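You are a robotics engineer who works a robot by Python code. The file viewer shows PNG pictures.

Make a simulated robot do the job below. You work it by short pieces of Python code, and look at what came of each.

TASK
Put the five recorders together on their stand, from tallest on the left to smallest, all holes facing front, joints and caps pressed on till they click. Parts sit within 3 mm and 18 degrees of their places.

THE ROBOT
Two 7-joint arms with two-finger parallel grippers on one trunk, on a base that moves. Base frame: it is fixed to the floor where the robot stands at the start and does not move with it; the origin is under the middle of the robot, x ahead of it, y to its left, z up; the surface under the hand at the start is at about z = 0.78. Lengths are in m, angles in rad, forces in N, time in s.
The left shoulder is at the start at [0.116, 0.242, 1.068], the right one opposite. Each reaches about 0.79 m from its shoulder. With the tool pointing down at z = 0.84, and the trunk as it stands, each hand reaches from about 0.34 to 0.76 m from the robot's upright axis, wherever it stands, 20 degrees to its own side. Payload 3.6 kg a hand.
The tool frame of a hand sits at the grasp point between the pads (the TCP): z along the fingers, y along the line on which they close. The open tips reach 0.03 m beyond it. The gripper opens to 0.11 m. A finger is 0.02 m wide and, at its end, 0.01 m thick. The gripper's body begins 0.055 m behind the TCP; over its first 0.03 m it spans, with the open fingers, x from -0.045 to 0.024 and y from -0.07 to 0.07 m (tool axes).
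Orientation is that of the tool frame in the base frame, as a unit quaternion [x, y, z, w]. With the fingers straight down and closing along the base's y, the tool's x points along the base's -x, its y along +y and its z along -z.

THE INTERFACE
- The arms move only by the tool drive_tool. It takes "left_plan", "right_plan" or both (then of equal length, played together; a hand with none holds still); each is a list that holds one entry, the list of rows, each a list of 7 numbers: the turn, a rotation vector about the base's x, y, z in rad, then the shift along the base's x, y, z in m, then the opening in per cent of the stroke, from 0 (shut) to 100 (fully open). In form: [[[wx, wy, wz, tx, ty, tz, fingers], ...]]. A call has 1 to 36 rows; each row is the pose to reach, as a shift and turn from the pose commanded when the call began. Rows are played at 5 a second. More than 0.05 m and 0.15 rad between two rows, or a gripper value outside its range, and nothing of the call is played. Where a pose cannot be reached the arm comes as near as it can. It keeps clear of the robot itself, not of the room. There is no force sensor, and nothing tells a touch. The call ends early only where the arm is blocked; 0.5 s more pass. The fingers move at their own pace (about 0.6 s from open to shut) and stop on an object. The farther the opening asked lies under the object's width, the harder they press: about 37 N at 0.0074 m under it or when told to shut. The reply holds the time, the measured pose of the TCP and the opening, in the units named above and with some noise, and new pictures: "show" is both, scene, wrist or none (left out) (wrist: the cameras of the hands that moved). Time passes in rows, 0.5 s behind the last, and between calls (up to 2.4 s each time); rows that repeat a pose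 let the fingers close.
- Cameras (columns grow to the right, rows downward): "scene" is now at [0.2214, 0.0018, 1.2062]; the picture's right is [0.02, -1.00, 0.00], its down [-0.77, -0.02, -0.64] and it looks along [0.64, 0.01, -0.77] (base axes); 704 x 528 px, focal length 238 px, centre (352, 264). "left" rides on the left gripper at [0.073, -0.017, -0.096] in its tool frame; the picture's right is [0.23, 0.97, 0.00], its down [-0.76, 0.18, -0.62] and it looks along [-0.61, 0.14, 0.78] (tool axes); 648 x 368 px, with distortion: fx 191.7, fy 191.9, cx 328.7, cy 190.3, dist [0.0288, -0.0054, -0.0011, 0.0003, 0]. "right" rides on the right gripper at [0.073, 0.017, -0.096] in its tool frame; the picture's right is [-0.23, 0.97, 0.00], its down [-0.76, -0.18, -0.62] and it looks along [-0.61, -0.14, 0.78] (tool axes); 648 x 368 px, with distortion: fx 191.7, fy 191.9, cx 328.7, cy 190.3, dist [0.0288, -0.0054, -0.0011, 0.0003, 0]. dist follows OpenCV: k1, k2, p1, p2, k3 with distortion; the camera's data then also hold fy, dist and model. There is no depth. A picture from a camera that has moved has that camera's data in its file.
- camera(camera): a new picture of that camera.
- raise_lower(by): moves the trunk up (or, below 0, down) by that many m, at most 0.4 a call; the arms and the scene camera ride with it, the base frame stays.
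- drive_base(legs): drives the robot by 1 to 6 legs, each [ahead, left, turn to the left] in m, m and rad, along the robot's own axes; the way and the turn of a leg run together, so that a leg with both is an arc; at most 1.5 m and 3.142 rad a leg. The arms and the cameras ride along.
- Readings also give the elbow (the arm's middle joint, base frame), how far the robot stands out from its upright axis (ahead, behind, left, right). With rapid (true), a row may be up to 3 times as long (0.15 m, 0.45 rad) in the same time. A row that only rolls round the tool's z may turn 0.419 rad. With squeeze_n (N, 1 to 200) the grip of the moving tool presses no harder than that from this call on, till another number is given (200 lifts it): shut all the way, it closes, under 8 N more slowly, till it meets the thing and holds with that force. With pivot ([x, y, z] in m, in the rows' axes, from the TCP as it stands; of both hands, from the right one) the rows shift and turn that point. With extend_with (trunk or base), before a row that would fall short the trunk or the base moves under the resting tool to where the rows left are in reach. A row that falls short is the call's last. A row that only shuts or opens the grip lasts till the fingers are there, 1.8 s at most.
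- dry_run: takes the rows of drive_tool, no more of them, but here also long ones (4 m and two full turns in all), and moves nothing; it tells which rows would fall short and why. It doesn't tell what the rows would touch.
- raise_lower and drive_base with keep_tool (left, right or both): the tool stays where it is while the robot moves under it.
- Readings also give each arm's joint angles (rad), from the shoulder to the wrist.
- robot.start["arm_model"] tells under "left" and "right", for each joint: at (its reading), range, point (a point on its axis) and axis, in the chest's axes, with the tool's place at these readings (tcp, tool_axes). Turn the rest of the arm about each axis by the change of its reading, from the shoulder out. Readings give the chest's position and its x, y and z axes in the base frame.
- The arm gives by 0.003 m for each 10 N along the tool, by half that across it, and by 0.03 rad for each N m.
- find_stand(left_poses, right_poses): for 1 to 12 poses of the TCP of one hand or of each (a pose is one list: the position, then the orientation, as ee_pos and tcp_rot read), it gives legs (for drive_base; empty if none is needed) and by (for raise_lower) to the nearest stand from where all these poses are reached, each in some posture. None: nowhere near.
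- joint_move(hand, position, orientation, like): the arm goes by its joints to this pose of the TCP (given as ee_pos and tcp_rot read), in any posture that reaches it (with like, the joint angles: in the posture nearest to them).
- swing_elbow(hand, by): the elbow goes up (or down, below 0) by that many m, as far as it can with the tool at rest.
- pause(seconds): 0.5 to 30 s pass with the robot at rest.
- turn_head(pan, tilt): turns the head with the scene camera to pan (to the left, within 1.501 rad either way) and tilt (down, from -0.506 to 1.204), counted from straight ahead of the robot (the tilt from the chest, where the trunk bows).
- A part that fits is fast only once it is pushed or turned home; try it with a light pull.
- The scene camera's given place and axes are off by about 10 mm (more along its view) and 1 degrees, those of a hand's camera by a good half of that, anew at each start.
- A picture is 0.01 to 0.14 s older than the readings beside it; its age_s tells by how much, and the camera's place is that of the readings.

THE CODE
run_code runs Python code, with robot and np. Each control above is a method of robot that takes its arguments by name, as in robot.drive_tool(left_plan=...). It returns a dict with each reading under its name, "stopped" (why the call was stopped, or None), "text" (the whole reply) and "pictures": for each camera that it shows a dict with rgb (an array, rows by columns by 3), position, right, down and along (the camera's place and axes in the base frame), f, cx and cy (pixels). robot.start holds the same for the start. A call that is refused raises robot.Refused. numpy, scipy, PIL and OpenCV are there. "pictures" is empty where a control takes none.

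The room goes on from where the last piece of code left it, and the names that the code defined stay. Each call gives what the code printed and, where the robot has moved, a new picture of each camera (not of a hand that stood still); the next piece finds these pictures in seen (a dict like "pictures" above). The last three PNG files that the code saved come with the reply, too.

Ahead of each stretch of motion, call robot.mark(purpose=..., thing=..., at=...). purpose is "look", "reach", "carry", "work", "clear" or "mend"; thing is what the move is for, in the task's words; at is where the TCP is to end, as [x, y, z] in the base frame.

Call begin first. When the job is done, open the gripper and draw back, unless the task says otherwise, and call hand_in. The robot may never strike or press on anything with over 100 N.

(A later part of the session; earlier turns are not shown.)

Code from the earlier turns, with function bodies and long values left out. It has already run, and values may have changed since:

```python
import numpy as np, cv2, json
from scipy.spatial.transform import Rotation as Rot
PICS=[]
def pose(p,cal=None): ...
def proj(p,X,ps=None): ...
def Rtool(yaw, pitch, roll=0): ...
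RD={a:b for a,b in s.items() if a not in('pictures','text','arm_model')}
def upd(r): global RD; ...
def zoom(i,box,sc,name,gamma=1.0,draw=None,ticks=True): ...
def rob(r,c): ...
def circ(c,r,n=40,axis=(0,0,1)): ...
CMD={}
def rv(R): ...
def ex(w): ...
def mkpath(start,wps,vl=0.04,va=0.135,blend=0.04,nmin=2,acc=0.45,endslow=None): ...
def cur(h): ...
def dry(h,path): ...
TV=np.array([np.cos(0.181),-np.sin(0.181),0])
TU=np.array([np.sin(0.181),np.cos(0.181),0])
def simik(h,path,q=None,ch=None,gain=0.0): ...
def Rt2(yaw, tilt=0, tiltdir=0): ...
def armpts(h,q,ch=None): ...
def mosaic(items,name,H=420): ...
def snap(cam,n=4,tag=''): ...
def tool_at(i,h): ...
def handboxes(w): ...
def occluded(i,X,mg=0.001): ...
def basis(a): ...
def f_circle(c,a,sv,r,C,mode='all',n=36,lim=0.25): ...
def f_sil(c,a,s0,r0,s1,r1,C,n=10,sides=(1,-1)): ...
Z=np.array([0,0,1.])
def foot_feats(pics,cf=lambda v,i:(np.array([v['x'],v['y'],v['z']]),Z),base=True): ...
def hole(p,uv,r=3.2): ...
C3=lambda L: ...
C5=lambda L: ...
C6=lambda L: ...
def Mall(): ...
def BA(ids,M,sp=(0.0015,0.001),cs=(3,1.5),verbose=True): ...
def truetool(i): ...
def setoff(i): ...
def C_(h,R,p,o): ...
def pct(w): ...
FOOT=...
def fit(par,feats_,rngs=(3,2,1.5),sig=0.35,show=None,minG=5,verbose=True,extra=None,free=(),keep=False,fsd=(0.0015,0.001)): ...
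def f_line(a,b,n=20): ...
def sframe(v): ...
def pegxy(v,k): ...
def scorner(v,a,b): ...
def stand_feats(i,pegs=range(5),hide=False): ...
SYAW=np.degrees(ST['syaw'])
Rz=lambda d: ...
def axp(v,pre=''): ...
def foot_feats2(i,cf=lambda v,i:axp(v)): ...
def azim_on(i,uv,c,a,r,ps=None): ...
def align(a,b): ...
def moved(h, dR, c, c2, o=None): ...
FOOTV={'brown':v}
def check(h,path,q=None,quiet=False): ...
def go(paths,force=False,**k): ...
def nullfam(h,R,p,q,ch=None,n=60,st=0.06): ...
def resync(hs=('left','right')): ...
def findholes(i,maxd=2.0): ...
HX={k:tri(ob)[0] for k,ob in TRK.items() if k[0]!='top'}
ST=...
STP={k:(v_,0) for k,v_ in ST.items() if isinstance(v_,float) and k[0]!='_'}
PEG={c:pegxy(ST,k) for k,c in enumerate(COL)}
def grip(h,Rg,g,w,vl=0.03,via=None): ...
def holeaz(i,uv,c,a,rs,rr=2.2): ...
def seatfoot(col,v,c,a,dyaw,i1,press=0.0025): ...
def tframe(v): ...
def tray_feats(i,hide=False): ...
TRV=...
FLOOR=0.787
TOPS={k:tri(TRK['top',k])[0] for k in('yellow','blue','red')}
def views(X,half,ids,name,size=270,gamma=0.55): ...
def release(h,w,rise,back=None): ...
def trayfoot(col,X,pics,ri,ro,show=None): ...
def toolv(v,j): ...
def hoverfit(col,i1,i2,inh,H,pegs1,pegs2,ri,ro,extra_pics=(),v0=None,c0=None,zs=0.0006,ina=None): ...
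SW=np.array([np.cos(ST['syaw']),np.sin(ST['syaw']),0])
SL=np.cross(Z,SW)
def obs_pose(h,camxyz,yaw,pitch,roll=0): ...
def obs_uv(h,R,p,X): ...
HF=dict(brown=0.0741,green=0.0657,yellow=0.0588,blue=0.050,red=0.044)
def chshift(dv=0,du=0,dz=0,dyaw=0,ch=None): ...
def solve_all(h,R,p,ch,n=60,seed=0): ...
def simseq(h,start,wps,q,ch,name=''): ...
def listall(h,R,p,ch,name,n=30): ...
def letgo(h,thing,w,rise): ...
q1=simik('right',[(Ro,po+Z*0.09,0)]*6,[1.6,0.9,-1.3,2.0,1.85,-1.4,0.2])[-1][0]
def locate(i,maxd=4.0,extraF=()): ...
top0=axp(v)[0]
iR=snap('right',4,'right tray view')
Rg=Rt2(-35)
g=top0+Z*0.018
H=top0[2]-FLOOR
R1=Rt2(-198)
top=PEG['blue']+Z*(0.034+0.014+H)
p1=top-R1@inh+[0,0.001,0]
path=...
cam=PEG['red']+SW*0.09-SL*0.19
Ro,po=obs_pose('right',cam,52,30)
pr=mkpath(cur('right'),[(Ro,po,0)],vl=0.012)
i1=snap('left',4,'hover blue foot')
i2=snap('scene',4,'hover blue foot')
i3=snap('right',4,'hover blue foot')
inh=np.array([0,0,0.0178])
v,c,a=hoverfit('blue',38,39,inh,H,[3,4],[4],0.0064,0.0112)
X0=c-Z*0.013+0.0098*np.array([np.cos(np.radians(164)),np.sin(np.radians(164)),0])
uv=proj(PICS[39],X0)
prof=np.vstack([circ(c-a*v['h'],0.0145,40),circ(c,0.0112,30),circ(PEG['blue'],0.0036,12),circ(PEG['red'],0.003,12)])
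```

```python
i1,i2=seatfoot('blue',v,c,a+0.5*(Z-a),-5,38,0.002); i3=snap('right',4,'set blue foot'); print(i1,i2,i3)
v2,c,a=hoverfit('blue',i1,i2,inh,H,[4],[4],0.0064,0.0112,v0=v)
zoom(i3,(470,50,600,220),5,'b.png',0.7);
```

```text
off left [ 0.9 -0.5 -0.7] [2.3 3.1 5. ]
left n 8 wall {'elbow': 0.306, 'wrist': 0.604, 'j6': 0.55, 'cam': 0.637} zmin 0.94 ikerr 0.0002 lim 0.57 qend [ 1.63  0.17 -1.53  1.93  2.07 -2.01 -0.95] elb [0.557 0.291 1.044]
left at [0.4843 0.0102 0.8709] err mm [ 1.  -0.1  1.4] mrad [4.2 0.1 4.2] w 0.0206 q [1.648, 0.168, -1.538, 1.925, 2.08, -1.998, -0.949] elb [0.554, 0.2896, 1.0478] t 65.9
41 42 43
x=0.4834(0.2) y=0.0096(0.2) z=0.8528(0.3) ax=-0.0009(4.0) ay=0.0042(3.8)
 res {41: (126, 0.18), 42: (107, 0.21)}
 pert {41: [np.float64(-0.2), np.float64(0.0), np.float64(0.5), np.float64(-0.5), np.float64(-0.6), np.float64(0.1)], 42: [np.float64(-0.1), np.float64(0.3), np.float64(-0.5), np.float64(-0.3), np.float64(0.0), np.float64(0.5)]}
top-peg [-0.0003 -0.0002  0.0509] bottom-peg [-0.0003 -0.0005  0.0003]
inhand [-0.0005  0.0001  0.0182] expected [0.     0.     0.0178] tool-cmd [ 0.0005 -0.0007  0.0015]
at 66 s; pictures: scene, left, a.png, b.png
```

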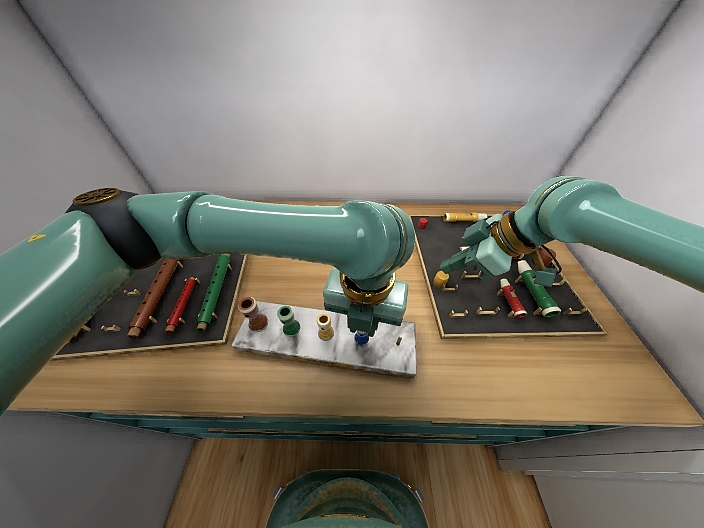

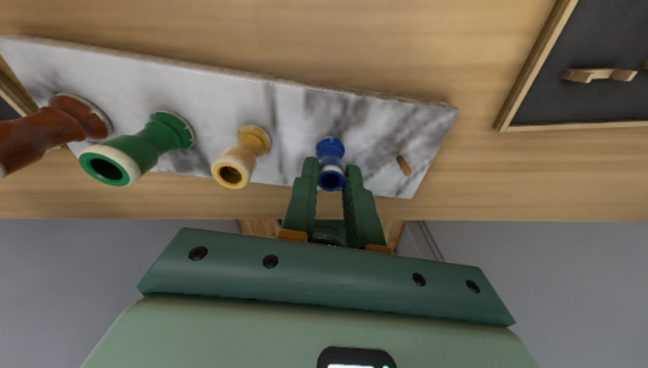

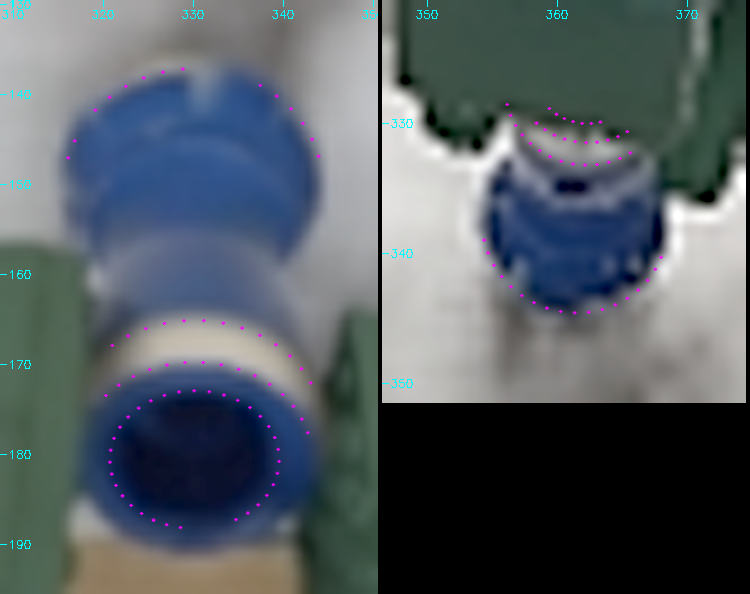

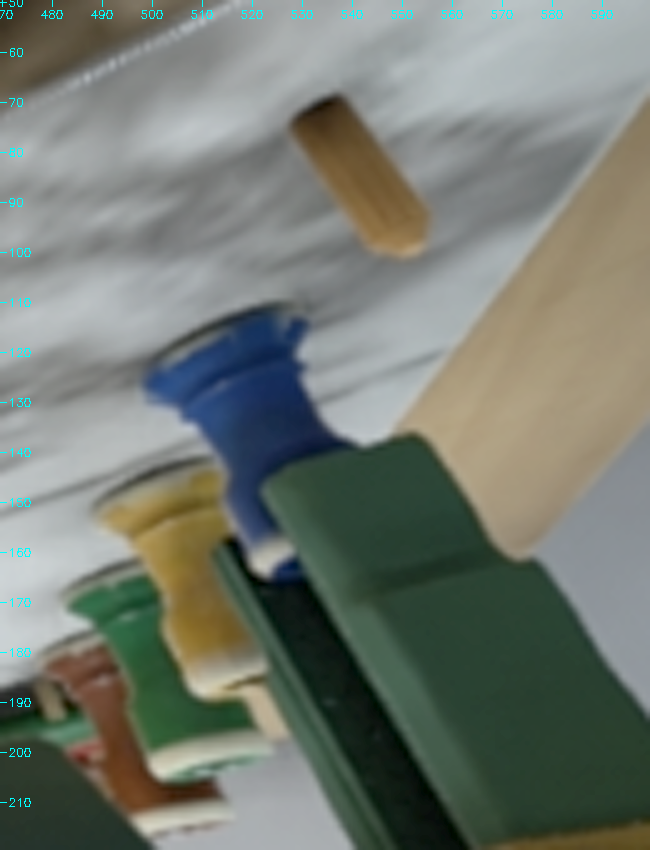

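```python
HF['blue']=0.0509
letgo('left','blue foot joint',0.036,0.055)
Rg=Rt2(-185,15,0); top0=np.array([0.8208,0.5112,0.831]); g=top0-Z*0.002-0.020*Rg[:,2]
path=mkpath(cur('left'),[(Rt2(-200),CMD['left'][1]+[0.03,0.03,0.045],pct(0.04)),(Rg,g+[-0.05,-0.06,0.09],pct(0.044)),(Rg,g-0.04*Rg[:,2],pct(0.044))],blend=0.04)
robot.mark(purpose='reach',thing='red foot joint',at=[float(a) for a in g])
go({'left':path})
i1=snap('left',4,'pre red foot'); i2=snap('scene',4,'pre red foot'); print(i1,i2); locate(i1); setoff(i1)
FOOT['red']=v=trayfoot('red',top0,[i1,34,29,7,9],0.006,0.0099,('a.png',280)); top0=axp(v)[0]
views(top0-Z*0.015,0.022,[27,29,34,37,i1],'b.png')
```

```text
left n 5 wall {'elbow': 0.306, 'wrist': 0.604, 'j6': 0.549, 'cam': 0.642} zmin 0.943 ikerr 0.0001 lim 0.57 qend [ 1.78  0.17 -1.49  1.94  2.24 -2.02 -0.92] elb [0.561 0.289 1.091]
left at [0.4823 0.0096 0.9248] err mm [-1.1 -0.7  0.3] mrad [ 3.7 -0.  -5.1] w 0.0357 q [1.772, 0.161, -1.482, 1.929, 2.246, -2.042, -0.918] elb [0.5585, 0.2866, 1.0897] t 67.5
left n 18 wall {'elbow': 0.062, 'wrist': 0.063, 'j6': 0.136, 'cam': 0.072} zmin 0.974 ikerr 0.0001 lim 0.48 qend [ 1.41  1.01 -0.96  1.1   1.75 -1.74 -2.5 ] elb [0.469 0.538 1.041]
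left at [0.8045 0.5115 0.8863] err mm [-0.7  0.3 -0.7] mrad [-1.   1.6 -6. ] w 0.0437 q [1.412, 1.011, -0.965, 1.1, 1.758, -1.745, -2.51] elb [0.4681, 0.5361, 1.0427] t 71.6
44 45
loc 44 6 res 0.06 pert [np.float64(1.1), np.float64(-0.3), np.float64(-0.4), np.float64(0.4), np.float64(0.1), np.float64(0.7)]
off left [-0.3  0.6 -0. ] [ 0.1  1.4 -6.4]
x=0.8206(0.1) y=0.5114(0.1) z=0.8317(0.1) ri=0.0061(0.1) ro=0.0099(0.1) rt=0.0089(0.1) hr=0.0046(0.3) rr=0.0100(0.1) h=0.0449(0.3) rb2=0.0108(0.2)
 res {44: (80, 0.25), 34: (40, 0.26), 29: (40, 0.41), 7: (79, 0.18), 9: (73, 0.1)}
at 72 s; pictures: scene, left, a.png, b.png
```

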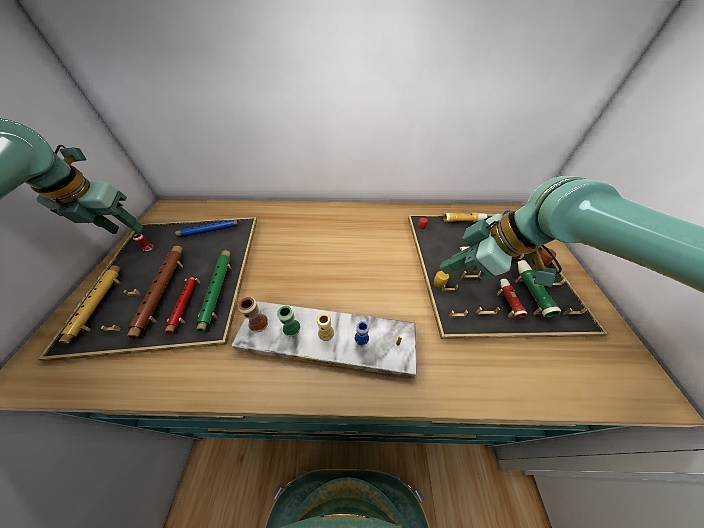

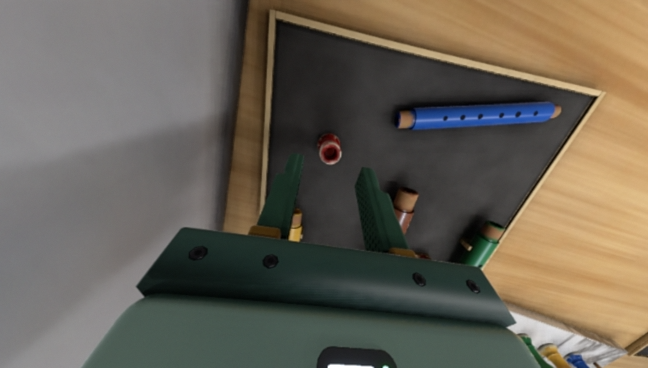

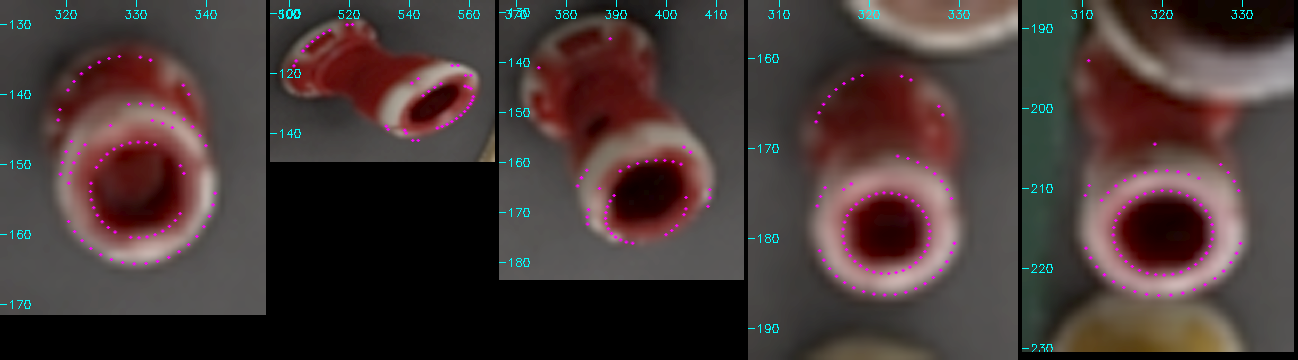

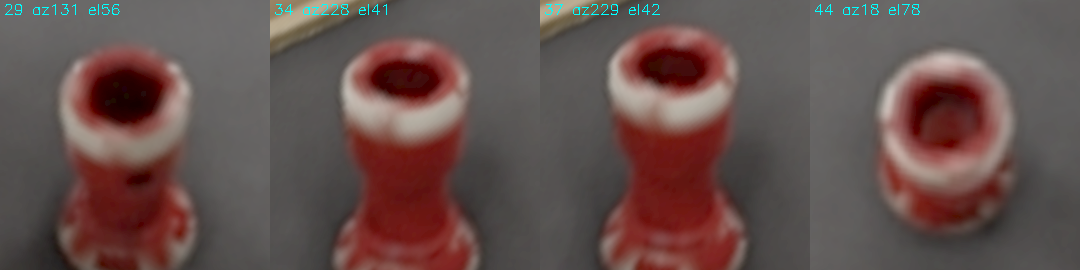

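```python
top0=top0-Z*0.0005; g=top0-Z*0.002-0.0205*Rg[:,2]; H=0.044
grip('left',Rg,g,0.034)
assert 0.015<RD['left_width']<0.022
inh=Rg.T@(top0-g); R1=Rz(21)@Rg; top=PEG['red']+Z*(0.027+0.014+H); p1=top-R1@inh+[0,0.001,0]
path=mkpath(cur('left'),[C_('left',Rg,g+[-0.008,-0.015,0.085],0),C_('left',Rz(10)@Rg,(0.65,0.15,0.965),0),C_('left',R1,p1+[0.035,0.012,0.04],0),C_('left',R1,p1,0)],blend=0.05)
robot.mark(purpose='carry',thing='red foot joint',at=[float(a) for a in p1-Z*0.041])
print(dry('left',path+[(path[-1][0],path[-1][1]-Z*0.043,0)]))
go({'left':path})
i1=snap('left',4,'hover red foot'); i2=snap('scene',4,'hover red foot'); i3=snap('right',4,'hover red foot'); print(i1,i2,i3)
views(top-Z*0.02,0.035,[i1,i2,i3],'b.png',450)
v,c,a=hoverfit('red',i1,i2,inh,H,[4],[4],0.006,0.0099); FOOTV['red']=v
```

```text
left n 5 wall {'elbow': 0.081, 'wrist': 0.062, 'j6': 0.137, 'cam': 0.07} zmin 0.936 ikerr 0.0001 lim 0.41 qend [ 1.37  0.95 -0.97  1.    1.68 -1.63 -2.59] elb [0.477 0.524 1.026]
left at [0.8158 0.5084 0.8495] err mm [ 0.2 -2.4  0.5] mrad [-4.9  0.4  3.9] w 0.0186 q [1.365, 0.948, -0.963, 1.0, 1.682, -1.637, -2.581] elb [0.477, 0.5252, 1.0268] t 73.2
every row is in reach
left n 21 wall {'elbow': 0.077, 'wrist': 0.064, 'j6': 0.14, 'cam': 0.072} zmin 0.946 ikerr 0.0001 lim 0.23 qend [ 1.89 -0.17 -1.66  1.75  2.15 -2.04 -0.07] elb [0.531 0.188 1.12 ]
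left at [ 0.4567 -0.0579  0.9048] err mm [-1.5 -1.5  0.1] mrad [-0.6  4.3  1. ] w 0.0185 q [1.916, -0.176, -1.679, 1.749, 2.154, -1.995, -0.094] elb [0.5281, 0.1822, 1.13] t 77.8
46 47 48
x=0.4610(0.3) y=-0.0565(0.3) z=0.8875(0.8) ax=0.0136(12.0) ay=-0.0084(6.7) ri=0.0059(0.1) rt=0.0079(0.2) hr=0.0032(0.8) rr=0.0094(0.2) h=0.0440(0.4) rb2=0.0107(0.4)
 res {46: (86, 0.2), 47: (39, 0.18)}
 pert {46: [np.float64(-0.3), np.float64(-0.1), np.float64(0.9), np.float64(0.1), np.float64(-0.5), np.float64(0.6)], 47: [np.float64(0.3), np.float64(0.1), np.float64(-0.8), np.float64(-0.1), np.float64(0.1), np.float64(0.0)]}
top-peg [-0.0018 -0.0016  0.0856] bottom-peg [-0.0024 -0.0012  0.0416]
inhand [-0.0002 -0.0003  0.0186] expected [ 0.0005 -0.      0.0186] tool-cmd [-0.0014 -0.0021  0.0008]
at 78 s; pictures: scene, left, b.png, a.png
```

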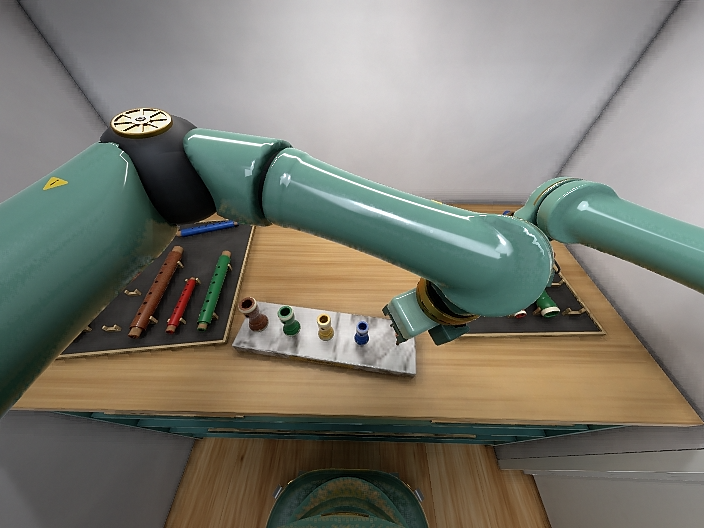

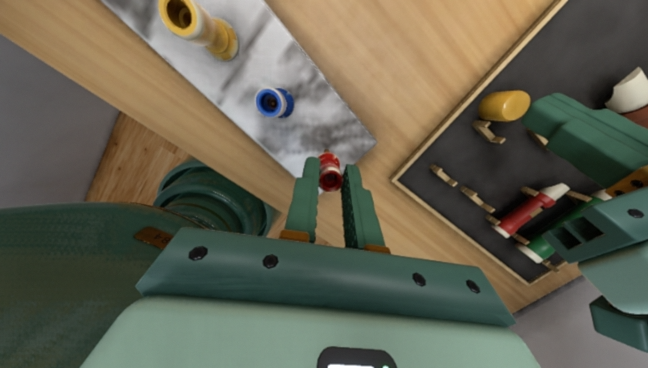

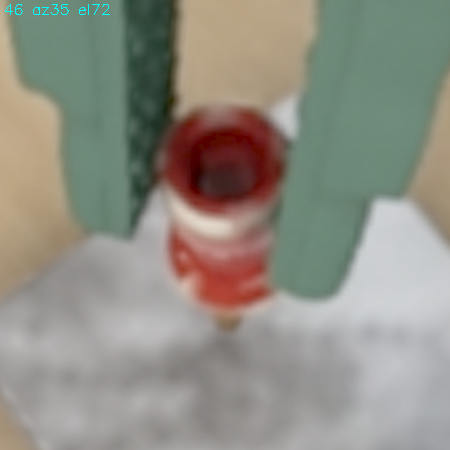

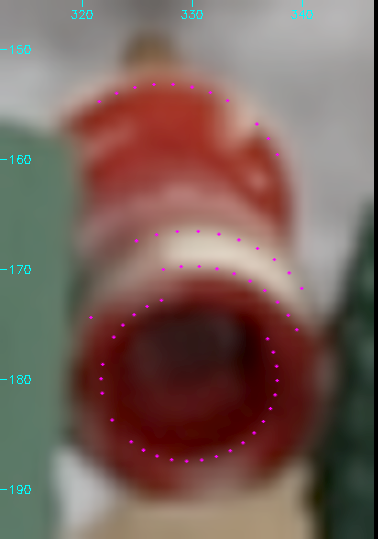

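```python
def rect(i,X,hw,hh,res=0.0001,gamma=0.7,up=Z,ps=None,ticks=True):
    # picture remapped onto the vertical plane through X that faces the camera
    p=PICS[i]; R,t=pose(p) if ps is None else ps; d=t-X; d=d-(d@up)*up; d/=np.linalg.norm(d); rt=np.cross(up,d)
    gx,gy=np.meshgrid(np.arange(-hw,hw,res),np.arange(hh,-hh,-res)); m=proj(p,X+gx[...,None]*rt+gy[...,None]*up,(R,t)).astype(np.float32)
    c=cv2.remap(p['rgb'],m[...,0],m[...,1],cv2.INTER_CUBIC); c=np.ascontiguousarray((255*(c/255.)**gamma).astype(np.uint8))
    if ticks:
        for k in range(-int(hw*200),int(hw*200)+1):
            x_=int(round((hw+k*0.005)/res)); cv2.line(c,(x_,0),(x_,c.shape[0] if k==0 else 8),(0,255,255),1); cv2.putText(c,str(k*5),(x_-6,20),0,0.35,(0,255,255),1)
        for k in range(-int(hh*200),int(hh*200)+1):
            y_=int(round((hh-k*0.005)/res)); cv2.line(c,(0,y_),(8,y_),(0,255,255),1); cv2.putText(c,str(k*5),(10,y_+4),0,0.35,(0,255,255),1)
        cv2.putText(c,'%d az%.0f'%(i,np.degrees(np.arctan2(d[1],d[0]))%360),(40,c.shape[0]-8),0,0.5,(0,255,255),1)
    return c
F=stand_feats(48,[4],False)
for k_,c_ in((3,'blue'),(2,'yellow')): pass
vv=fit(STP,F,free=(48,),keep=True,fsd=(0.004,0.002),rngs=(4,3,2,1.5),show=('a.png',900))
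mosaic([rect(48,PEG['red']+Z*0.04,0.03,0.045),rect(48,PEG['blue']+Z*0.04,0.03,0.045)],'b.png');
```

```text
res {48: (55, 0.24)}
 pert {48: [np.float64(-3.2), np.float64(5.0), np.float64(1.6), np.float64(2.3), np.float64(0.7), np.float64(-1.2)]}
at 78 s; pictures: a.png, b.png
```

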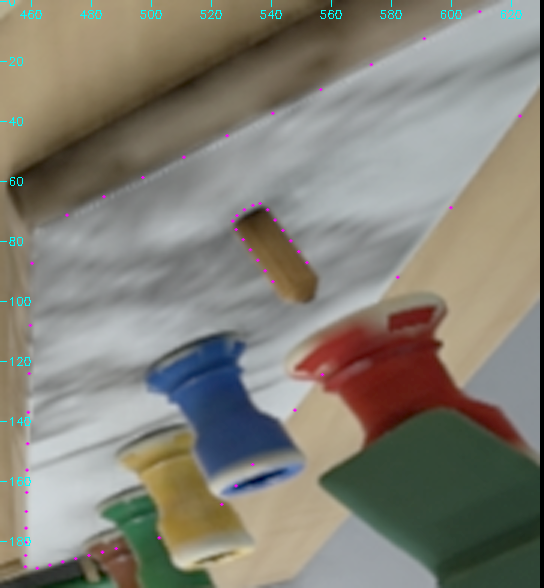

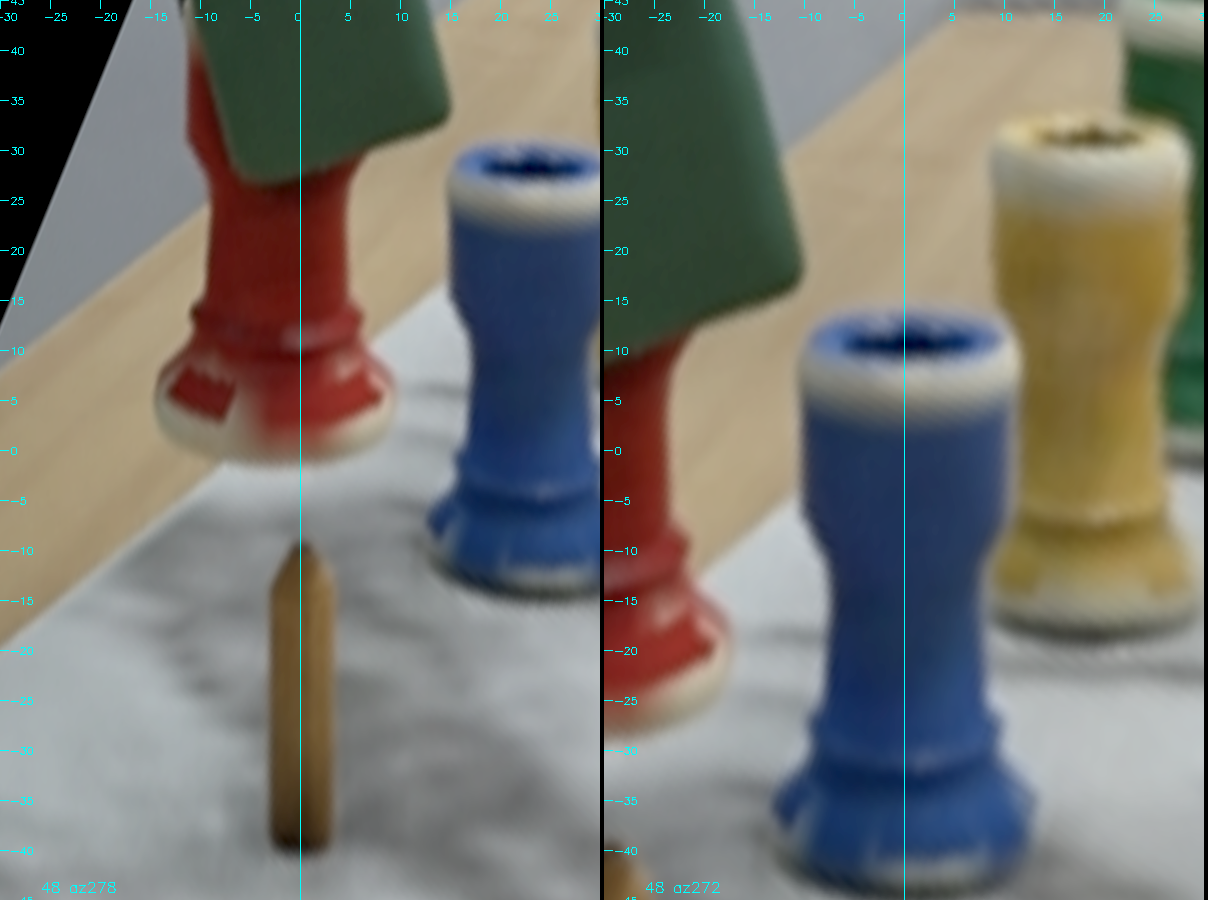

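```python
ST['ph4']=0.031
i1,i2=seatfoot('red',v,c,a+0.3*(Z-a),0,46,0.002); i3=snap('right',4,'set red foot'); print(i1,i2,i3)
PICS[i3]['fix']=PICS[48]['fix']
v2,c,a=hoverfit('red',i1,i2,inh,H,[],[],0.006,0.0099,v0=v)
mosaic([rect(i3,PEG['red']+Z*0.025,0.03,0.035)],'a.png');
```

```text
off left [-1.4 -2.1  0.8] [-1.   4.2  1.9]
left n 7 wall {'elbow': 0.41, 'wrist': 0.698, 'j6': 0.643, 'cam': 0.672} zmin 0.949 ikerr 0.0002 lim 0.23 qend [ 1.81 -0.17 -1.75  1.74  2.01 -1.96 -0.1 ] elb [0.53  0.188 1.095]
left at [ 0.4578 -0.0559  0.863 ] err mm [-2.  -1.2  1.9] mrad [-3.1 -4.4 -1.2] w 0.0186 q [1.81, -0.176, -1.737, 1.749, 2.016, -1.974, -0.087] elb [0.5295, 0.1869, 1.0931] t 79.5
49 50 51
x=0.4630(0.2) y=-0.0537(0.3) z=0.8451(0.7) ax=-0.0003(4.5) ay=0.0033(6.4)
 res {49: (71, 0.16), 50: (34, 0.1)}
 pert {49: [np.float64(0.3), np.float64(-0.2), np.float64(0.6), np.float64(0.6), np.float64(0.5), np.float64(0.0)], 50: [np.float64(0.2), np.float64(0.1), np.float64(-0.3), np.float64(-0.2), np.float64(0.0), np.float64(0.4)]}
top-peg [0.0002 0.0012 0.0432] bottom-peg [ 0.0002  0.0011 -0.0007]
inhand [-0.0002 -0.0002  0.0185] expected [ 0.0005 -0.      0.0186] tool-cmd [-0.0013 -0.0007  0.0019]
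at 79 s; pictures: scene, left, a.png
```

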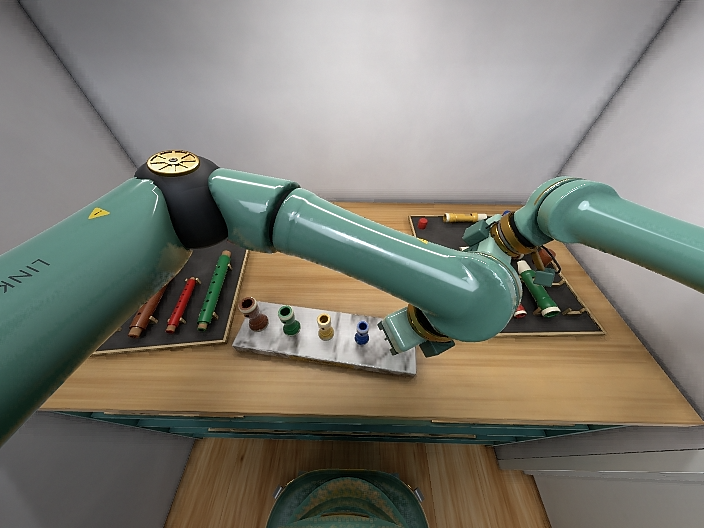

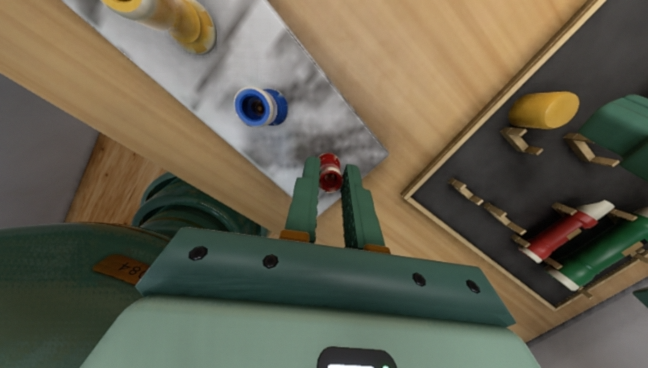

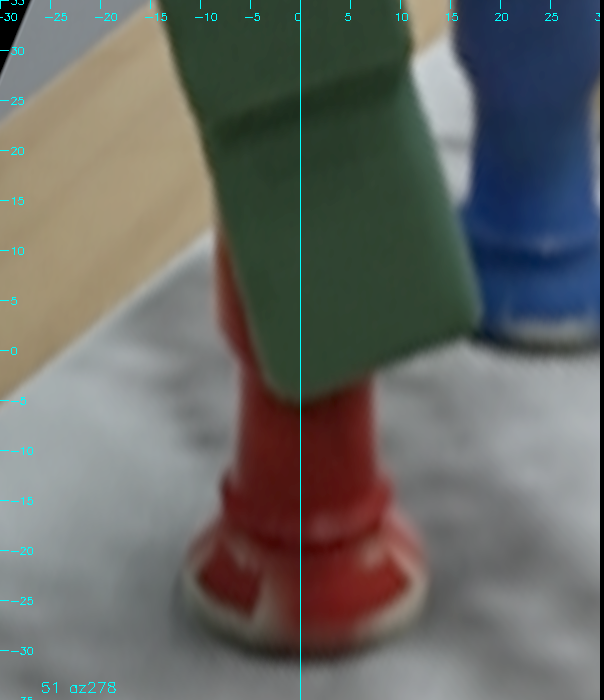

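```python
HF['red']=0.0435
def lax(v,pre=''):
    return np.array([v[pre+'x'],v[pre+'y'],v[pre+'z']]),np.array([np.cos(v[pre+'yaw'])*np.cos(v[pre+'pit']),np.sin(v[pre+'yaw'])*np.cos(v[pre+'pit']),np.sin(v[pre+'pit'])])
def body_feats(i,cf=lambda v,i:lax(v),parts='LBU',smax=1.0,n=24):
    F=[]
    def rr(v,s_): return v['r0']+(v['r1']-v['r0'])*s_/v['L']
    if 'B' in parts: F.append((i,lambda v,C,i:f_sil(*cf(v,i),0.003,rr(v,0.003),v['L']*smax-0.003,rr(v,v['L']*smax-0.003),C,n),{}))
    def endc(v,C,i,s_,r,sgn):
        c,a=cf(v,i); return f_circle(c,a,s_,r,C,'far' if sgn*((C-c-a*s_)@a)>0 else 'near',14,0.45)
    if 'L' in parts:
        F.append((i,lambda v,C,i:f_sil(*cf(v,i),-v['t0']*0.8,v['q0'],-v['t0']*0.3,v['q0'],C,4),{'rs':0.7}))
        F.append((i,lambda v,C,i:f_circle(*cf(v,i),0,v['r0'],C,'near',14,0.45),{'rs':0.7,'wt':0.6}))
        F.append((i,lambda v,C,i:f_circle(*cf(v,i),-v['t0'],v['q0']-0.0005,C,'near',14,0.55),{'rs':0.7}))
    if 'U' in parts:
        F.append((i,lambda v,C,i:f_sil(*cf(v,i),v['L']+v['t1']*0.3,v['q1'],v['L']+v['t1']*0.8,v['q1'],C,4),{'rs':0.7}))
        F.append((i,lambda v,C,i:f_circle(*cf(v,i),v['L'],v['r1'],C,'near',14,0.45),{'rs':0.7,'wt':0.6}))
        F.append((i,lambda v,C,i:f_circle(*cf(v,i),v['L']+v['t1'],v['q1']-0.0005,C,'near',14,0.55),{'rs':0.7}))
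    return F
for i in(27,29,44): locate(i)
BODY={}
SC=dict(brown=1.0,green=0.885,yellow=0.775,blue=0.675,red=0.575)
for col,pics in(('brown',[6,16,27,5,34,3]),('green',[6,16,27,5,34,3]),('yellow',[16,19,29,27,5,3]),('blue',[44,9,7,6,34,37]),('red',[6,16,27,5,3])):
    Hh=np.array([HX[col,k] for k in range(6)]); d=Hh[0]-Hh[5]; Lh=np.linalg.norm(d); d/=Lh; k=Lh/0.1268; r=0.006+0.0072*k
    c=Hh[5]-d*0.027*k-Z*r*0.97; pit=0.0
    par=dict(x=(c[0],0.003),y=(c[1],0.003),z=(c[2],0.003),yaw=(np.arctan2(d[1],d[0]),0.02),pit=(0,0.02),L=(0.195*k,0.005),r0=(r*0.93,0.001),r1=(r*1.02,0.001),t0=(0.003+0.013*k,0.003),t1=(0.003+0.016*k,0.003),q0=(r*0.62,0.001),q1=(r*0.76,0.001))
    print(col,round(Lh,4))
    BODY[col]=v=fit(par,sum([body_feats(i) for i in pics],[]),rngs=(4,3,2,1.5),show={'brown':('a.png',700,[6,16]),'blue':('b.png',700,[44,6]),'red':('c.png',700,[6,27])}.get(col))
    c,a=lax(v); up=Z-(Z@a)*a; up/=np.linalg.norm(up); lf=np.cross(up,a)
    print('  holes s',np.round((Hh-c)@a,4),'roll to left',np.round(np.degrees(np.arctan2((Hh-c)@lf,(Hh-c)@up)),1),'rad',np.round(np.hypot((Hh-c)@lf,(Hh-c)@up),4))
```

```text
loc 27 7 res 0.2 pert [np.float64(0.3), np.float64(0.4), np.float64(-0.6), np.float64(0.3), np.float64(1.4), np.float64(1.0)]
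loc 29 3 res 0.17 pert [np.float64(-0.7), np.float64(-0.9), np.float64(0.6), np.float64(0.5), np.float64(-0.2), np.float64(1.0)]
loc 44 6 res 0.06 pert [np.float64(1.1), np.float64(-0.3), np.float64(-0.4), np.float64(0.4), np.float64(0.1), np.float64(0.7)]
brown 0.1269
x=0.5699(0.2) y=0.4324(0.1) z=0.8076(0.1) yaw=-0.0670(0.5) pit=-0.0013(1.1) L=0.1937(0.3) r0=0.0123(0.1) r1=0.0137(0.1) t0=0.0148(0.2) t1=0.0216(0.3) q0=0.0080(0.1) q1=0.0106(0.1)
 res {6: (85, 0.15), 16: (78, 0.22), 27: (43, 0.17), 5: (65, 0.27), 34: (37, 0.33), 3: (90, 0.26)}
  holes s [0.1528 0.128  0.1037 0.0737 0.0506 0.0259] roll to left [2.7 2.3 1.4 1.6 1.2 0.7] rad [0.0134 0.0133 0.013  0.0128 0.0126 0.0124]
green 0.1118
x=0.5620(0.1) y=0.3102(0.1) z=0.8063(0.1) yaw=-0.0653(0.9) pit=0.0008(1.2) L=0.1707(0.3) r0=0.0111(0.1) r1=0.0126(0.1) t0=0.0130(0.2) t1=0.0188(0.3) q0=0.0074(0.1) q1=0.0097(0.1)
 res {6: (47, 0.19), 16: (36, 0.31), 27: (53, 0.34), 5: (92, 0.14), 34: (42, 0.1), 3: (92, 0.19)}
  holes s [0.1344 0.1129 0.0913 0.065  0.0452 0.0226] roll to left [ 1.1  1.8  1.4  0.6  5.2 -0. ] rad [0.0123 0.0121 0.0119 0.0121 0.01   0.012 ]
yellow 0.0972
x=0.5772(0.1) y=0.5542(0.0) z=0.8052(0.1) yaw=-0.0644(0.4) pit=0.0000(1.3) L=0.1509(0.2) r0=0.0101(0.0) r1=0.0113(0.0) t0=0.0120(0.1) t1=0.0166(0.2) q0=0.0067(0.1) q1=0.0088(0.1)
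 res {16: (92, 0.09), 19: (92, 0.14), 29: (72, 0.18), 27: (39, 0.13), 5: (90, 0.21), 3: (89, 0.26)}
  holes s [0.1167 0.0997 0.0808 0.0562 0.0392 0.0195] roll to left [-10.7   0.4   4.   -8.7   0.7  -7.4] rad [0.0134 0.0104 0.0101 0.0127 0.01   0.0121]
blue 0.0851
x=0.8776(0.1) y=0.3058(0.2) z=0.7993(0.2) yaw=1.7320(0.7) pit=-0.0015(1.6) L=0.1289(0.3) r0=0.0093(0.1) r1=0.0100(0.1) t0=0.0113(0.3) t1=0.0143(0.2) q0=0.0054(0.1) q1=0.0075(0.1)
 res {44: (86, 0.12), 9: (85, 0.19), 7: (90, 0.16), 6: (91, 0.26), 34: (54, 0.79), 37: (53, 0.27)}
  holes s [0.1012 0.0846 0.0683 0.0481 0.0324 0.0161] roll to left [-1.1 -0.8 -2.2 -1.4 -0.3 -0.6] rad [0.0094 0.0091 0.0094 0.0088 0.0086 0.0085]
red 0.0726
x=0.6788(0.3) y=0.3636(0.1) z=0.8015(0.1) yaw=3.0792(1.4) pit=0.0215(1.7) L=0.1111(0.3) r0=0.0078(0.1) r1=0.0090(0.1) t0=0.0078(0.3) t1=0.0124(0.2) q0=0.0049(0.1) q1=0.0070(0.1)
 res {6: (75, 0.2), 16: (36, 0.23), 27: (70, 0.15), 5: (89, 0.14), 3: (91, 0.22)}
  holes s [0.0875 0.0733 0.0594 0.0423 0.0292 0.0149] roll to left [-0.8 -3.  -2.4 -6.  -0.2 -1.2] rad [0.0088 0.0087 0.0084 0.0069 0.0081 0.0078]
at 79 s; pictures: a.png, b.png, c.png
```

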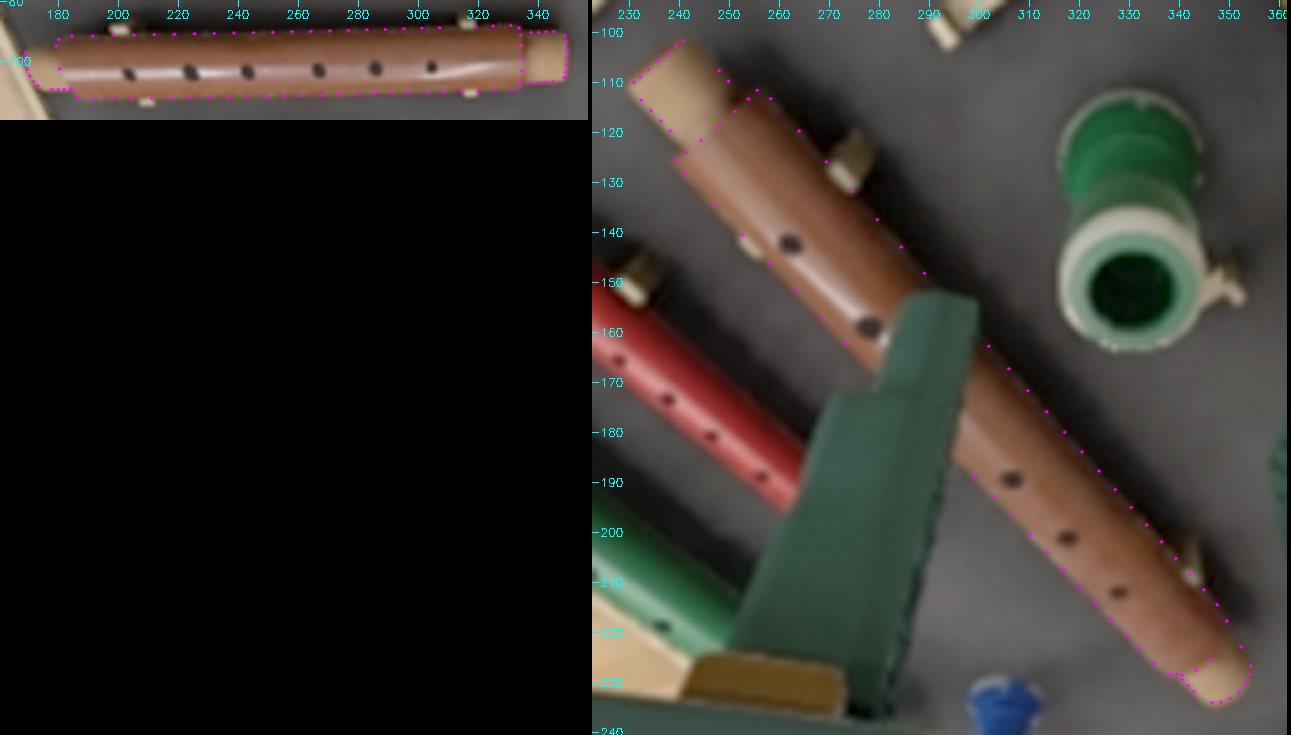

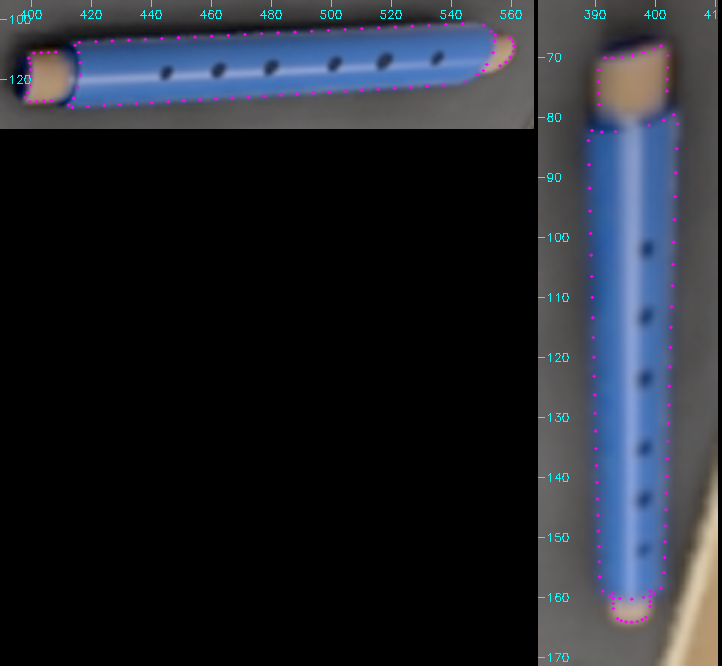

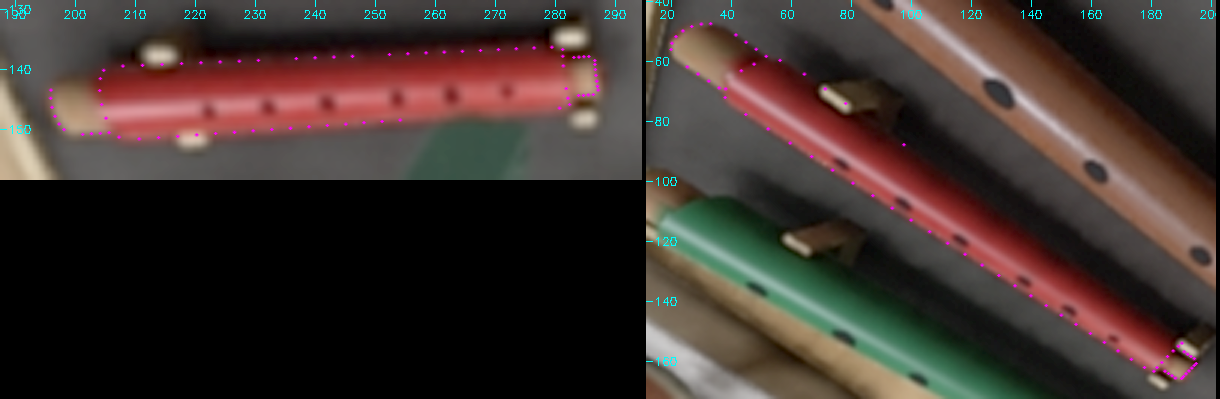

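```python
def chmodel(v_,u_,head,z):
    pit=np.radians(max(0,15.6-(z-1.074)*74)); Rr=Rz(head); return Rr@ex(np.array([0,pit,0])),TV*v_+TU*u_+Rr@np.array([0.355*np.sin(pit),0,z])
print(chmodel(0.085,0.12,-10.2,1.1044)[1],RD['chest position'])
def body_grasp(col,sg,roll=0,top=False,tip=0.0085):
    v=BODY[col]; c,a=lax(v); up=Z-(Z@a)*a; up/=np.linalg.norm(up); lf=np.cross(up,a)
    zt=-(np.cos(np.radians(roll))*up+np.sin(np.radians(roll))*lf); xt=a if top else -a
    R=np.array([xt,np.cross(zt,xt),zt]).T; return R,c+a*sg-zt*(0.03-tip)
def body_place(col,sg,roll=0,top=False,tip=0.0085,base=None):
    R=Rtool(SYAW-roll,90,180 if top else 0); return R,PEG[col]+Z*((HF[col] if base is None else base)+sg)-R[:,2]*(0.03-tip)
def slerpR(A,B,t,long=False):
    w=rv(B@A.T); a=np.linalg.norm(w)
    if long: w=w*(a-2*np.pi)/a
    return ex(w*t)@A
for (v_,u_,hd,z_) in((-0.03,0.12,-10,1.10),(-0.02,0.10,-10,1.18),(-0.05,0.10,-10,1.10)):
  ch=chmodel(v_,u_,hd,z_); print('BASE',v_,u_,hd,z_)
  for top in(False,True):
    q=simik('left',[(Rtool(-184 if top else -4,0),np.array([0.62,0.40,0.93]),0)]*5,[1.7,0.85,-1.5,1.3,2.1,-1.7,-2.2 if top else 0.9],ch)[-1][0]; st=(Rtool(-184 if top else -4,0),np.array([0.62,0.40,0.93]),0)
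    for col in('brown','green','yellow'):
        Rp,pk=body_grasp(col,0.055,8,top); Rl,pl=body_place(col,0.055,8,top)
        st,q=simseq('left',st,[(Rp,pk+Z*0.1,0),(Rp,pk,0)],q,ch,' %s %s pick'%(top,col))
        st,q=simseq('left',st,[(Rp,pk+Z*0.1,0),(Rl,pl+Z*0.06+SW*0.03,0),(Rl,pl,0)],q,ch,' %s %s place'%(top,col))
```

```text
[0.1859 0.0882 1.1044] [0.1849, 0.0885, 1.1021]
BASE -0.03 0.12 -10 1.1
 False brown pick n 6 err 0.0002 wall 0.073 elbz 1.06 lim j5 0.58 dqmax 0.11 [ 1.61  1.03 -1.52  1.31  2.13 -1.65  0.87] [0.36 0.56 1.06]
 False brown place n 18 err 0.0002 wall 0.037 elbz 0.98 lim j4 0.11 dqmax 0.26 [ 1.09  1.08 -1.47  2.38 -0.35 -1.23  2.05] [0.31 0.58 0.98]
 False green pick n 16 err 0.0001 wall 0.054 elbz 0.99 lim j4 0.10 dqmax 0.26 [ 1.62  0.84 -1.54  1.44  2.05 -1.62  1.18] [0.39 0.52 1.05]
 False green place n 18 err 0.0002 wall 0.078 elbz 0.96 lim j4 0.12 dqmax 0.24 [ 1.2   0.83 -1.64  2.35 -0.23 -1.53  2.09] [0.36 0.52 0.96]
 False yellow pick n 16 err 0.0002 wall 0.024 elbz 0.97 lim j4 0.07 dqmax 0.34 [ 1.68  1.07 -1.67  0.97  2.27 -1.64  0.47] [0.35 0.57 1.07]
 False yellow place n 18 err 0.0001 wall 0.030 elbz 0.96 lim j4 0.09 dqmax 0.27 [ 1.32  0.56 -1.81  2.26 -0.06 -1.82  2.24] [0.4  0.44 0.96]
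 True brown pick n 6 err 0.0002 wall 0.073 elbz 1.06 lim j5 0.59 dqmax 0.11 [ 1.61  1.03 -1.52  1.31  2.13 -1.65 -2.27] [0.36 0.56 1.06]
 True brown place n 18 err 0.0002 wall 0.037 elbz 0.98 lim j4 0.11 dqmax 0.26 [ 1.08  1.08 -1.46  2.37 -0.35 -1.23 -1.09] [0.31 0.58 0.98]
 True green pick n 16 err 0.0001 wall 0.054 elbz 0.99 lim j4 0.10 dqmax 0.26 [ 1.62  0.84 -1.53  1.44  2.05 -1.63 -1.96] [0.39 0.52 1.05]
 True green place n 18 err 0.0002 wall 0.078 elbz 0.96 lim j4 0.12 dqmax 0.24 [ 1.2   0.83 -1.64  2.35 -0.24 -1.52 -1.05] [0.36 0.52 0.96]
 True yellow pick n 16 err 0.0002 wall 0.024 elbz 0.97 lim j4 0.07 dqmax 0.34 [ 1.68  1.08 -1.66  0.97  2.27 -1.64 -2.67] [0.35 0.57 1.07]
 True yellow place n 18 err 0.0001 wall 0.030 elbz 0.96 lim j4 0.09 dqmax 0.27 [ 1.32  0.56 -1.8   2.26 -0.07 -1.82 -0.91] [0.4  0.44 0.96]
BASE -0.02 0.1 -10 1.18
 False brown pick n 6 err 0.0002 wall 0.114 elbz 1.10 lim j5 0.72 dqmax 0.12 [ 1.37  0.86 -1.53  0.95  2.09 -1.48  0.59] [0.35 0.5  1.1 ]
 False brown place n 18 err 0.0002 wall 0.063 elbz 1.02 lim j4 0.33 dqmax 0.28 [ 0.72  1.01 -1.31  2.09 -0.7  -1.01  2.17] [0.26 0.55 1.02]
 False green pick n 16 err 0.0001 wall 0.081 elbz 1.03 lim j4 0.35 dqmax 0.28 [ 1.38  0.72 -1.55  1.14  1.97 -1.45  0.92] [0.37 0.47 1.1 ]
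 False green place n 18 err 0.0002 wall 0.100 elbz 1.00 lim j4 0.32 dqmax 0.23 [ 0.86  0.82 -1.52  2.08 -0.57 -1.25  2.16] [0.3  0.51 1.  ]
 False yellow pick n 16 err 0.0030 wall 0.052 elbz 1.01 lim j4 0.14 dqmax 0.40 [ 1.4   0.71 -1.73  0.24  2.46 -1.55  0.04] [0.38 0.46 1.1 ]
 False yellow place n 18 err 0.0019 wall 0.057 elbz 1.00 lim j4 0.19 dqmax 0.37 [ 1.04  0.6  -1.78  2.01 -0.38 -1.55  2.28] [0.34 0.44 1.  ]
 True brown pick n 6 err 0.0002 wall 0.114 elbz 1.10 lim j7 0.45 dqmax 0.12 [ 1.37  0.86 -1.52  0.95  2.08 -1.48 -2.55] [0.35 0.5  1.1 ]
 True brown place n 18 err 0.0002 wall 0.063 elbz 1.02 lim j4 0.33 dqmax 0.28 [ 0.71  1.   -1.31  2.09 -0.7  -1.01 -0.97] [0.26 0.55 1.02]
 True green pick n 16 err 0.0001 wall 0.081 elbz 1.02 lim j4 0.35 dqmax 0.28 [ 1.38  0.73 -1.54  1.14  1.97 -1.46 -2.22] [0.37 0.47 1.1 ]
 True green place n 18 err 0.0002 wall 0.100 elbz 1.00 lim j4 0.32 dqmax 0.23 [ 0.85  0.82 -1.52  2.07 -0.57 -1.25 -0.99] [0.29 0.51 1.  ]
 True yellow pick n 16 err 0.0045 wall 0.051 elbz 1.01 lim j7 0.03 dqmax 1.08 [ 1.21  0.71 -0.65  0.36  1.57 -1.74 -2.97] [0.37 0.47 1.08]
 True yellow place n 18 err 0.0022 wall 0.086 elbz 0.87 lim j7 0.03 dqmax 0.37 [ 0.09  0.23 -0.63  2.01 -0.73 -0.56 -2.01] [0.13 0.38 0.87]
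BASE -0.05 0.1 -10 1.1
 False brown pick n 6 err 0.0001 wall 0.104 elbz 1.06 lim j5 0.58 dqmax 0.11 [ 1.61  0.96 -1.5   1.14  2.15 -1.68  0.77] [0.35 0.53 1.06]
 False brown place n 18 err 0.0002 wall 0.057 elbz 0.99 lim j4 0.19 dqmax 0.27 [ 1.04  1.11 -1.37  2.31 -0.38 -1.09  2.04] [0.28 0.57 0.99]
 False green pick n 16 err 0.0001 wall 0.070 elbz 0.99 lim j4 0.17 dqmax 0.27 [ 1.62  0.81 -1.53  1.3   2.08 -1.64  1.08] [0.38 0.49 1.05]
 False green place n 18 err 0.0002 wall 0.094 elbz 0.96 lim j4 0.18 dqmax 0.24 [ 1.15  0.89 -1.54  2.3  -0.28 -1.37  2.04] [0.32 0.52 0.96]
 False yellow pick n 16 err 0.0002 wall 0.046 elbz 0.97 lim j4 0.14 dqmax 0.35 [ 1.65  0.94 -1.61  0.68  2.3  -1.71  0.34] [0.35 0.52 1.06]
 False yellow place n 18 err 0.0002 wall 0.052 elbz 0.96 lim j4 0.15 dqmax 0.29 [ 1.28  0.64 -1.72  2.24 -0.14 -1.65  2.15] [0.37 0.45 0.96]
 True brown pick n 6 err 0.0001 wall 0.104 elbz 1.06 lim j5 0.59 dqmax 0.11 [ 1.61  0.96 -1.5   1.14  2.15 -1.68 -2.37] [0.35 0.53 1.06]
 True brown place n 18 err 0.0002 wall 0.057 elbz 0.99 lim j4 0.19 dqmax 0.27 [ 1.03  1.11 -1.36  2.31 -0.39 -1.09 -1.11] [0.28 0.57 0.99]
 True green pick n 16 err 0.0001 wall 0.070 elbz 0.99 lim j4 0.17 dqmax 0.27 [ 1.62  0.81 -1.52  1.3   2.08 -1.64 -2.06] [0.38 0.49 1.05]
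 True green place n 18 err 0.0002 wall 0.094 elbz 0.96 lim j4 0.18 dqmax 0.24 [ 1.15  0.89 -1.54  2.3  -0.28 -1.36 -1.1 ] [0.32 0.52 0.96]
 True yellow pick n 16 err 0.0002 wall 0.046 elbz 0.97 lim j4 0.14 dqmax 0.35 [ 1.65  0.94 -1.6   0.68  2.3  -1.71 -2.8 ] [0.35 0.52 1.06]
 True yellow place n 18 err 0.0002 wall 0.052 elbz 0.96 lim j4 0.15 dqmax 0.29 [ 1.27  0.64 -1.71  2.24 -0.15 -1.65 -0.99] [0.36 0.45 0.96]
at 79 s; pictures: none, as the robot has not moved
```

```python
letgo('left','red foot joint',0.034,0.06)
Rg,g=body_grasp('blue',0.045,5,True,0.0066); Rh,_=body_grasp('blue',0.045,14,True)
print(g,Rg[:,2],Rh[:,2])
path=mkpath(cur('left'),[(slerpR(CMD['left'][0],Rh,0.2),CMD['left'][1]+[0.07,0.04,0.035],pct(0.034)),(Rh,g+[-0.05,-0.03,0.09],pct(0.036)),(Rh,g+[-0.012,0,0.05],pct(0.036))],blend=0.04)
robot.mark(purpose='reach',thing='blue middle joint',at=[float(a) for a in g])
go({'left':path})
r=upd(robot.raise_lower(by=-0.07,keep_tool='both')); print(r['text'])
resync()
i1=snap('left',4,'pre blue body'); i2=snap('scene',4,'pre blue body'); print(i1,i2); locate(i1); setoff(i1)
for c_,uv in (('red',None),):
    views(PEG['red']+Z*0.03,0.025,[i2],'a.png',400)
```

```text
left n 5 wall {'elbow': 0.409, 'wrist': 0.698, 'j6': 0.643, 'cam': 0.672} zmin 0.952 ikerr 0.0001 lim 0.23 qend [ 1.95 -0.16 -1.65  1.76  2.18 -2.02 -0.09] elb [0.528 0.191 1.138]
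left at [ 0.4587 -0.0569  0.9206] err mm [-1.1 -2.1 -0.4] mrad [-0.5  2.2  0. ] w 0.0337 q [1.957, -0.168, -1.658, 1.759, 2.187, -2.007, -0.093] elb [0.5307, 0.1908, 1.1417] t 80.9
[0.8684 0.3499 0.8225] [ 0.0863  0.0125 -0.9962] [ 0.239   0.0374 -0.9703]
left n 17 wall {'elbow': 0.138, 'wrist': 0.219, 'j6': 0.284, 'cam': 0.156} zmin 0.939 ikerr 0.0002 lim 0.26 qend [ 1.71  0.65 -1.52  0.91  1.84 -1.57 -0.49] elb [0.538 0.438 1.073]
left at [0.854  0.3495 0.8735] err mm [-2.4 -0.4  1. ] mrad [-0.9  4.4  0.9] w 0.0357 q [1.689, 0.656, -1.478, 0.922, 1.817, -1.593, -0.475] elb [0.537, 0.4392, 1.0685] t 84.8
time_s: 86.6
left_ee_pos: [0.855, 0.3507, 0.8737]
left_tcp_rot: [0.644, 0.756, 0.092, 0.08]
left_width: 0.0357
left_joint angles: [1.908, 0.789, -1.484, 1.171, 1.936, -1.784, -0.291]
left_elbow: [0.5506, 0.4729, 1.0336]
right_ee_pos: [0.5747, -0.1928, 0.8809]
right_tcp_rot: [-0.421, 0.869, 0.114, 0.233]
right_width: 0.0001
right_joint angles: [1.651, 1.126, -1.218, 2.128, 2.019, -1.438, 0.305]
right_elbow: [0.2954, -0.4528, 0.9985]
trunk travel left (down, up): [-0.145, 0.618]
robot x, y, heading: [0.1053, 0.1028, -0.177]
stands out: [0.742, 0.309, 0.506, 0.582]
chest position: [0.2168, 0.0825, 1.0331]
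chest axes: [[0.9326, -0.1704, -0.3181], [0.1797, 0.9837, 0.0], [0.3129, -0.0572, 0.9481]]
head pan, tilt: [0.021, 0.878]
52 53
loc 52 8 res 0.15 pert [np.float64(0.1), np.float64(0.4), np.float64(0.1), np.float64(1.0), np.float64(0.6), np.float64(0.7)]
off left [0.6 0.5 0.6] [ 0.2 -0.9  1.1]
at 87 s; pictures: scene, left, a.png
```

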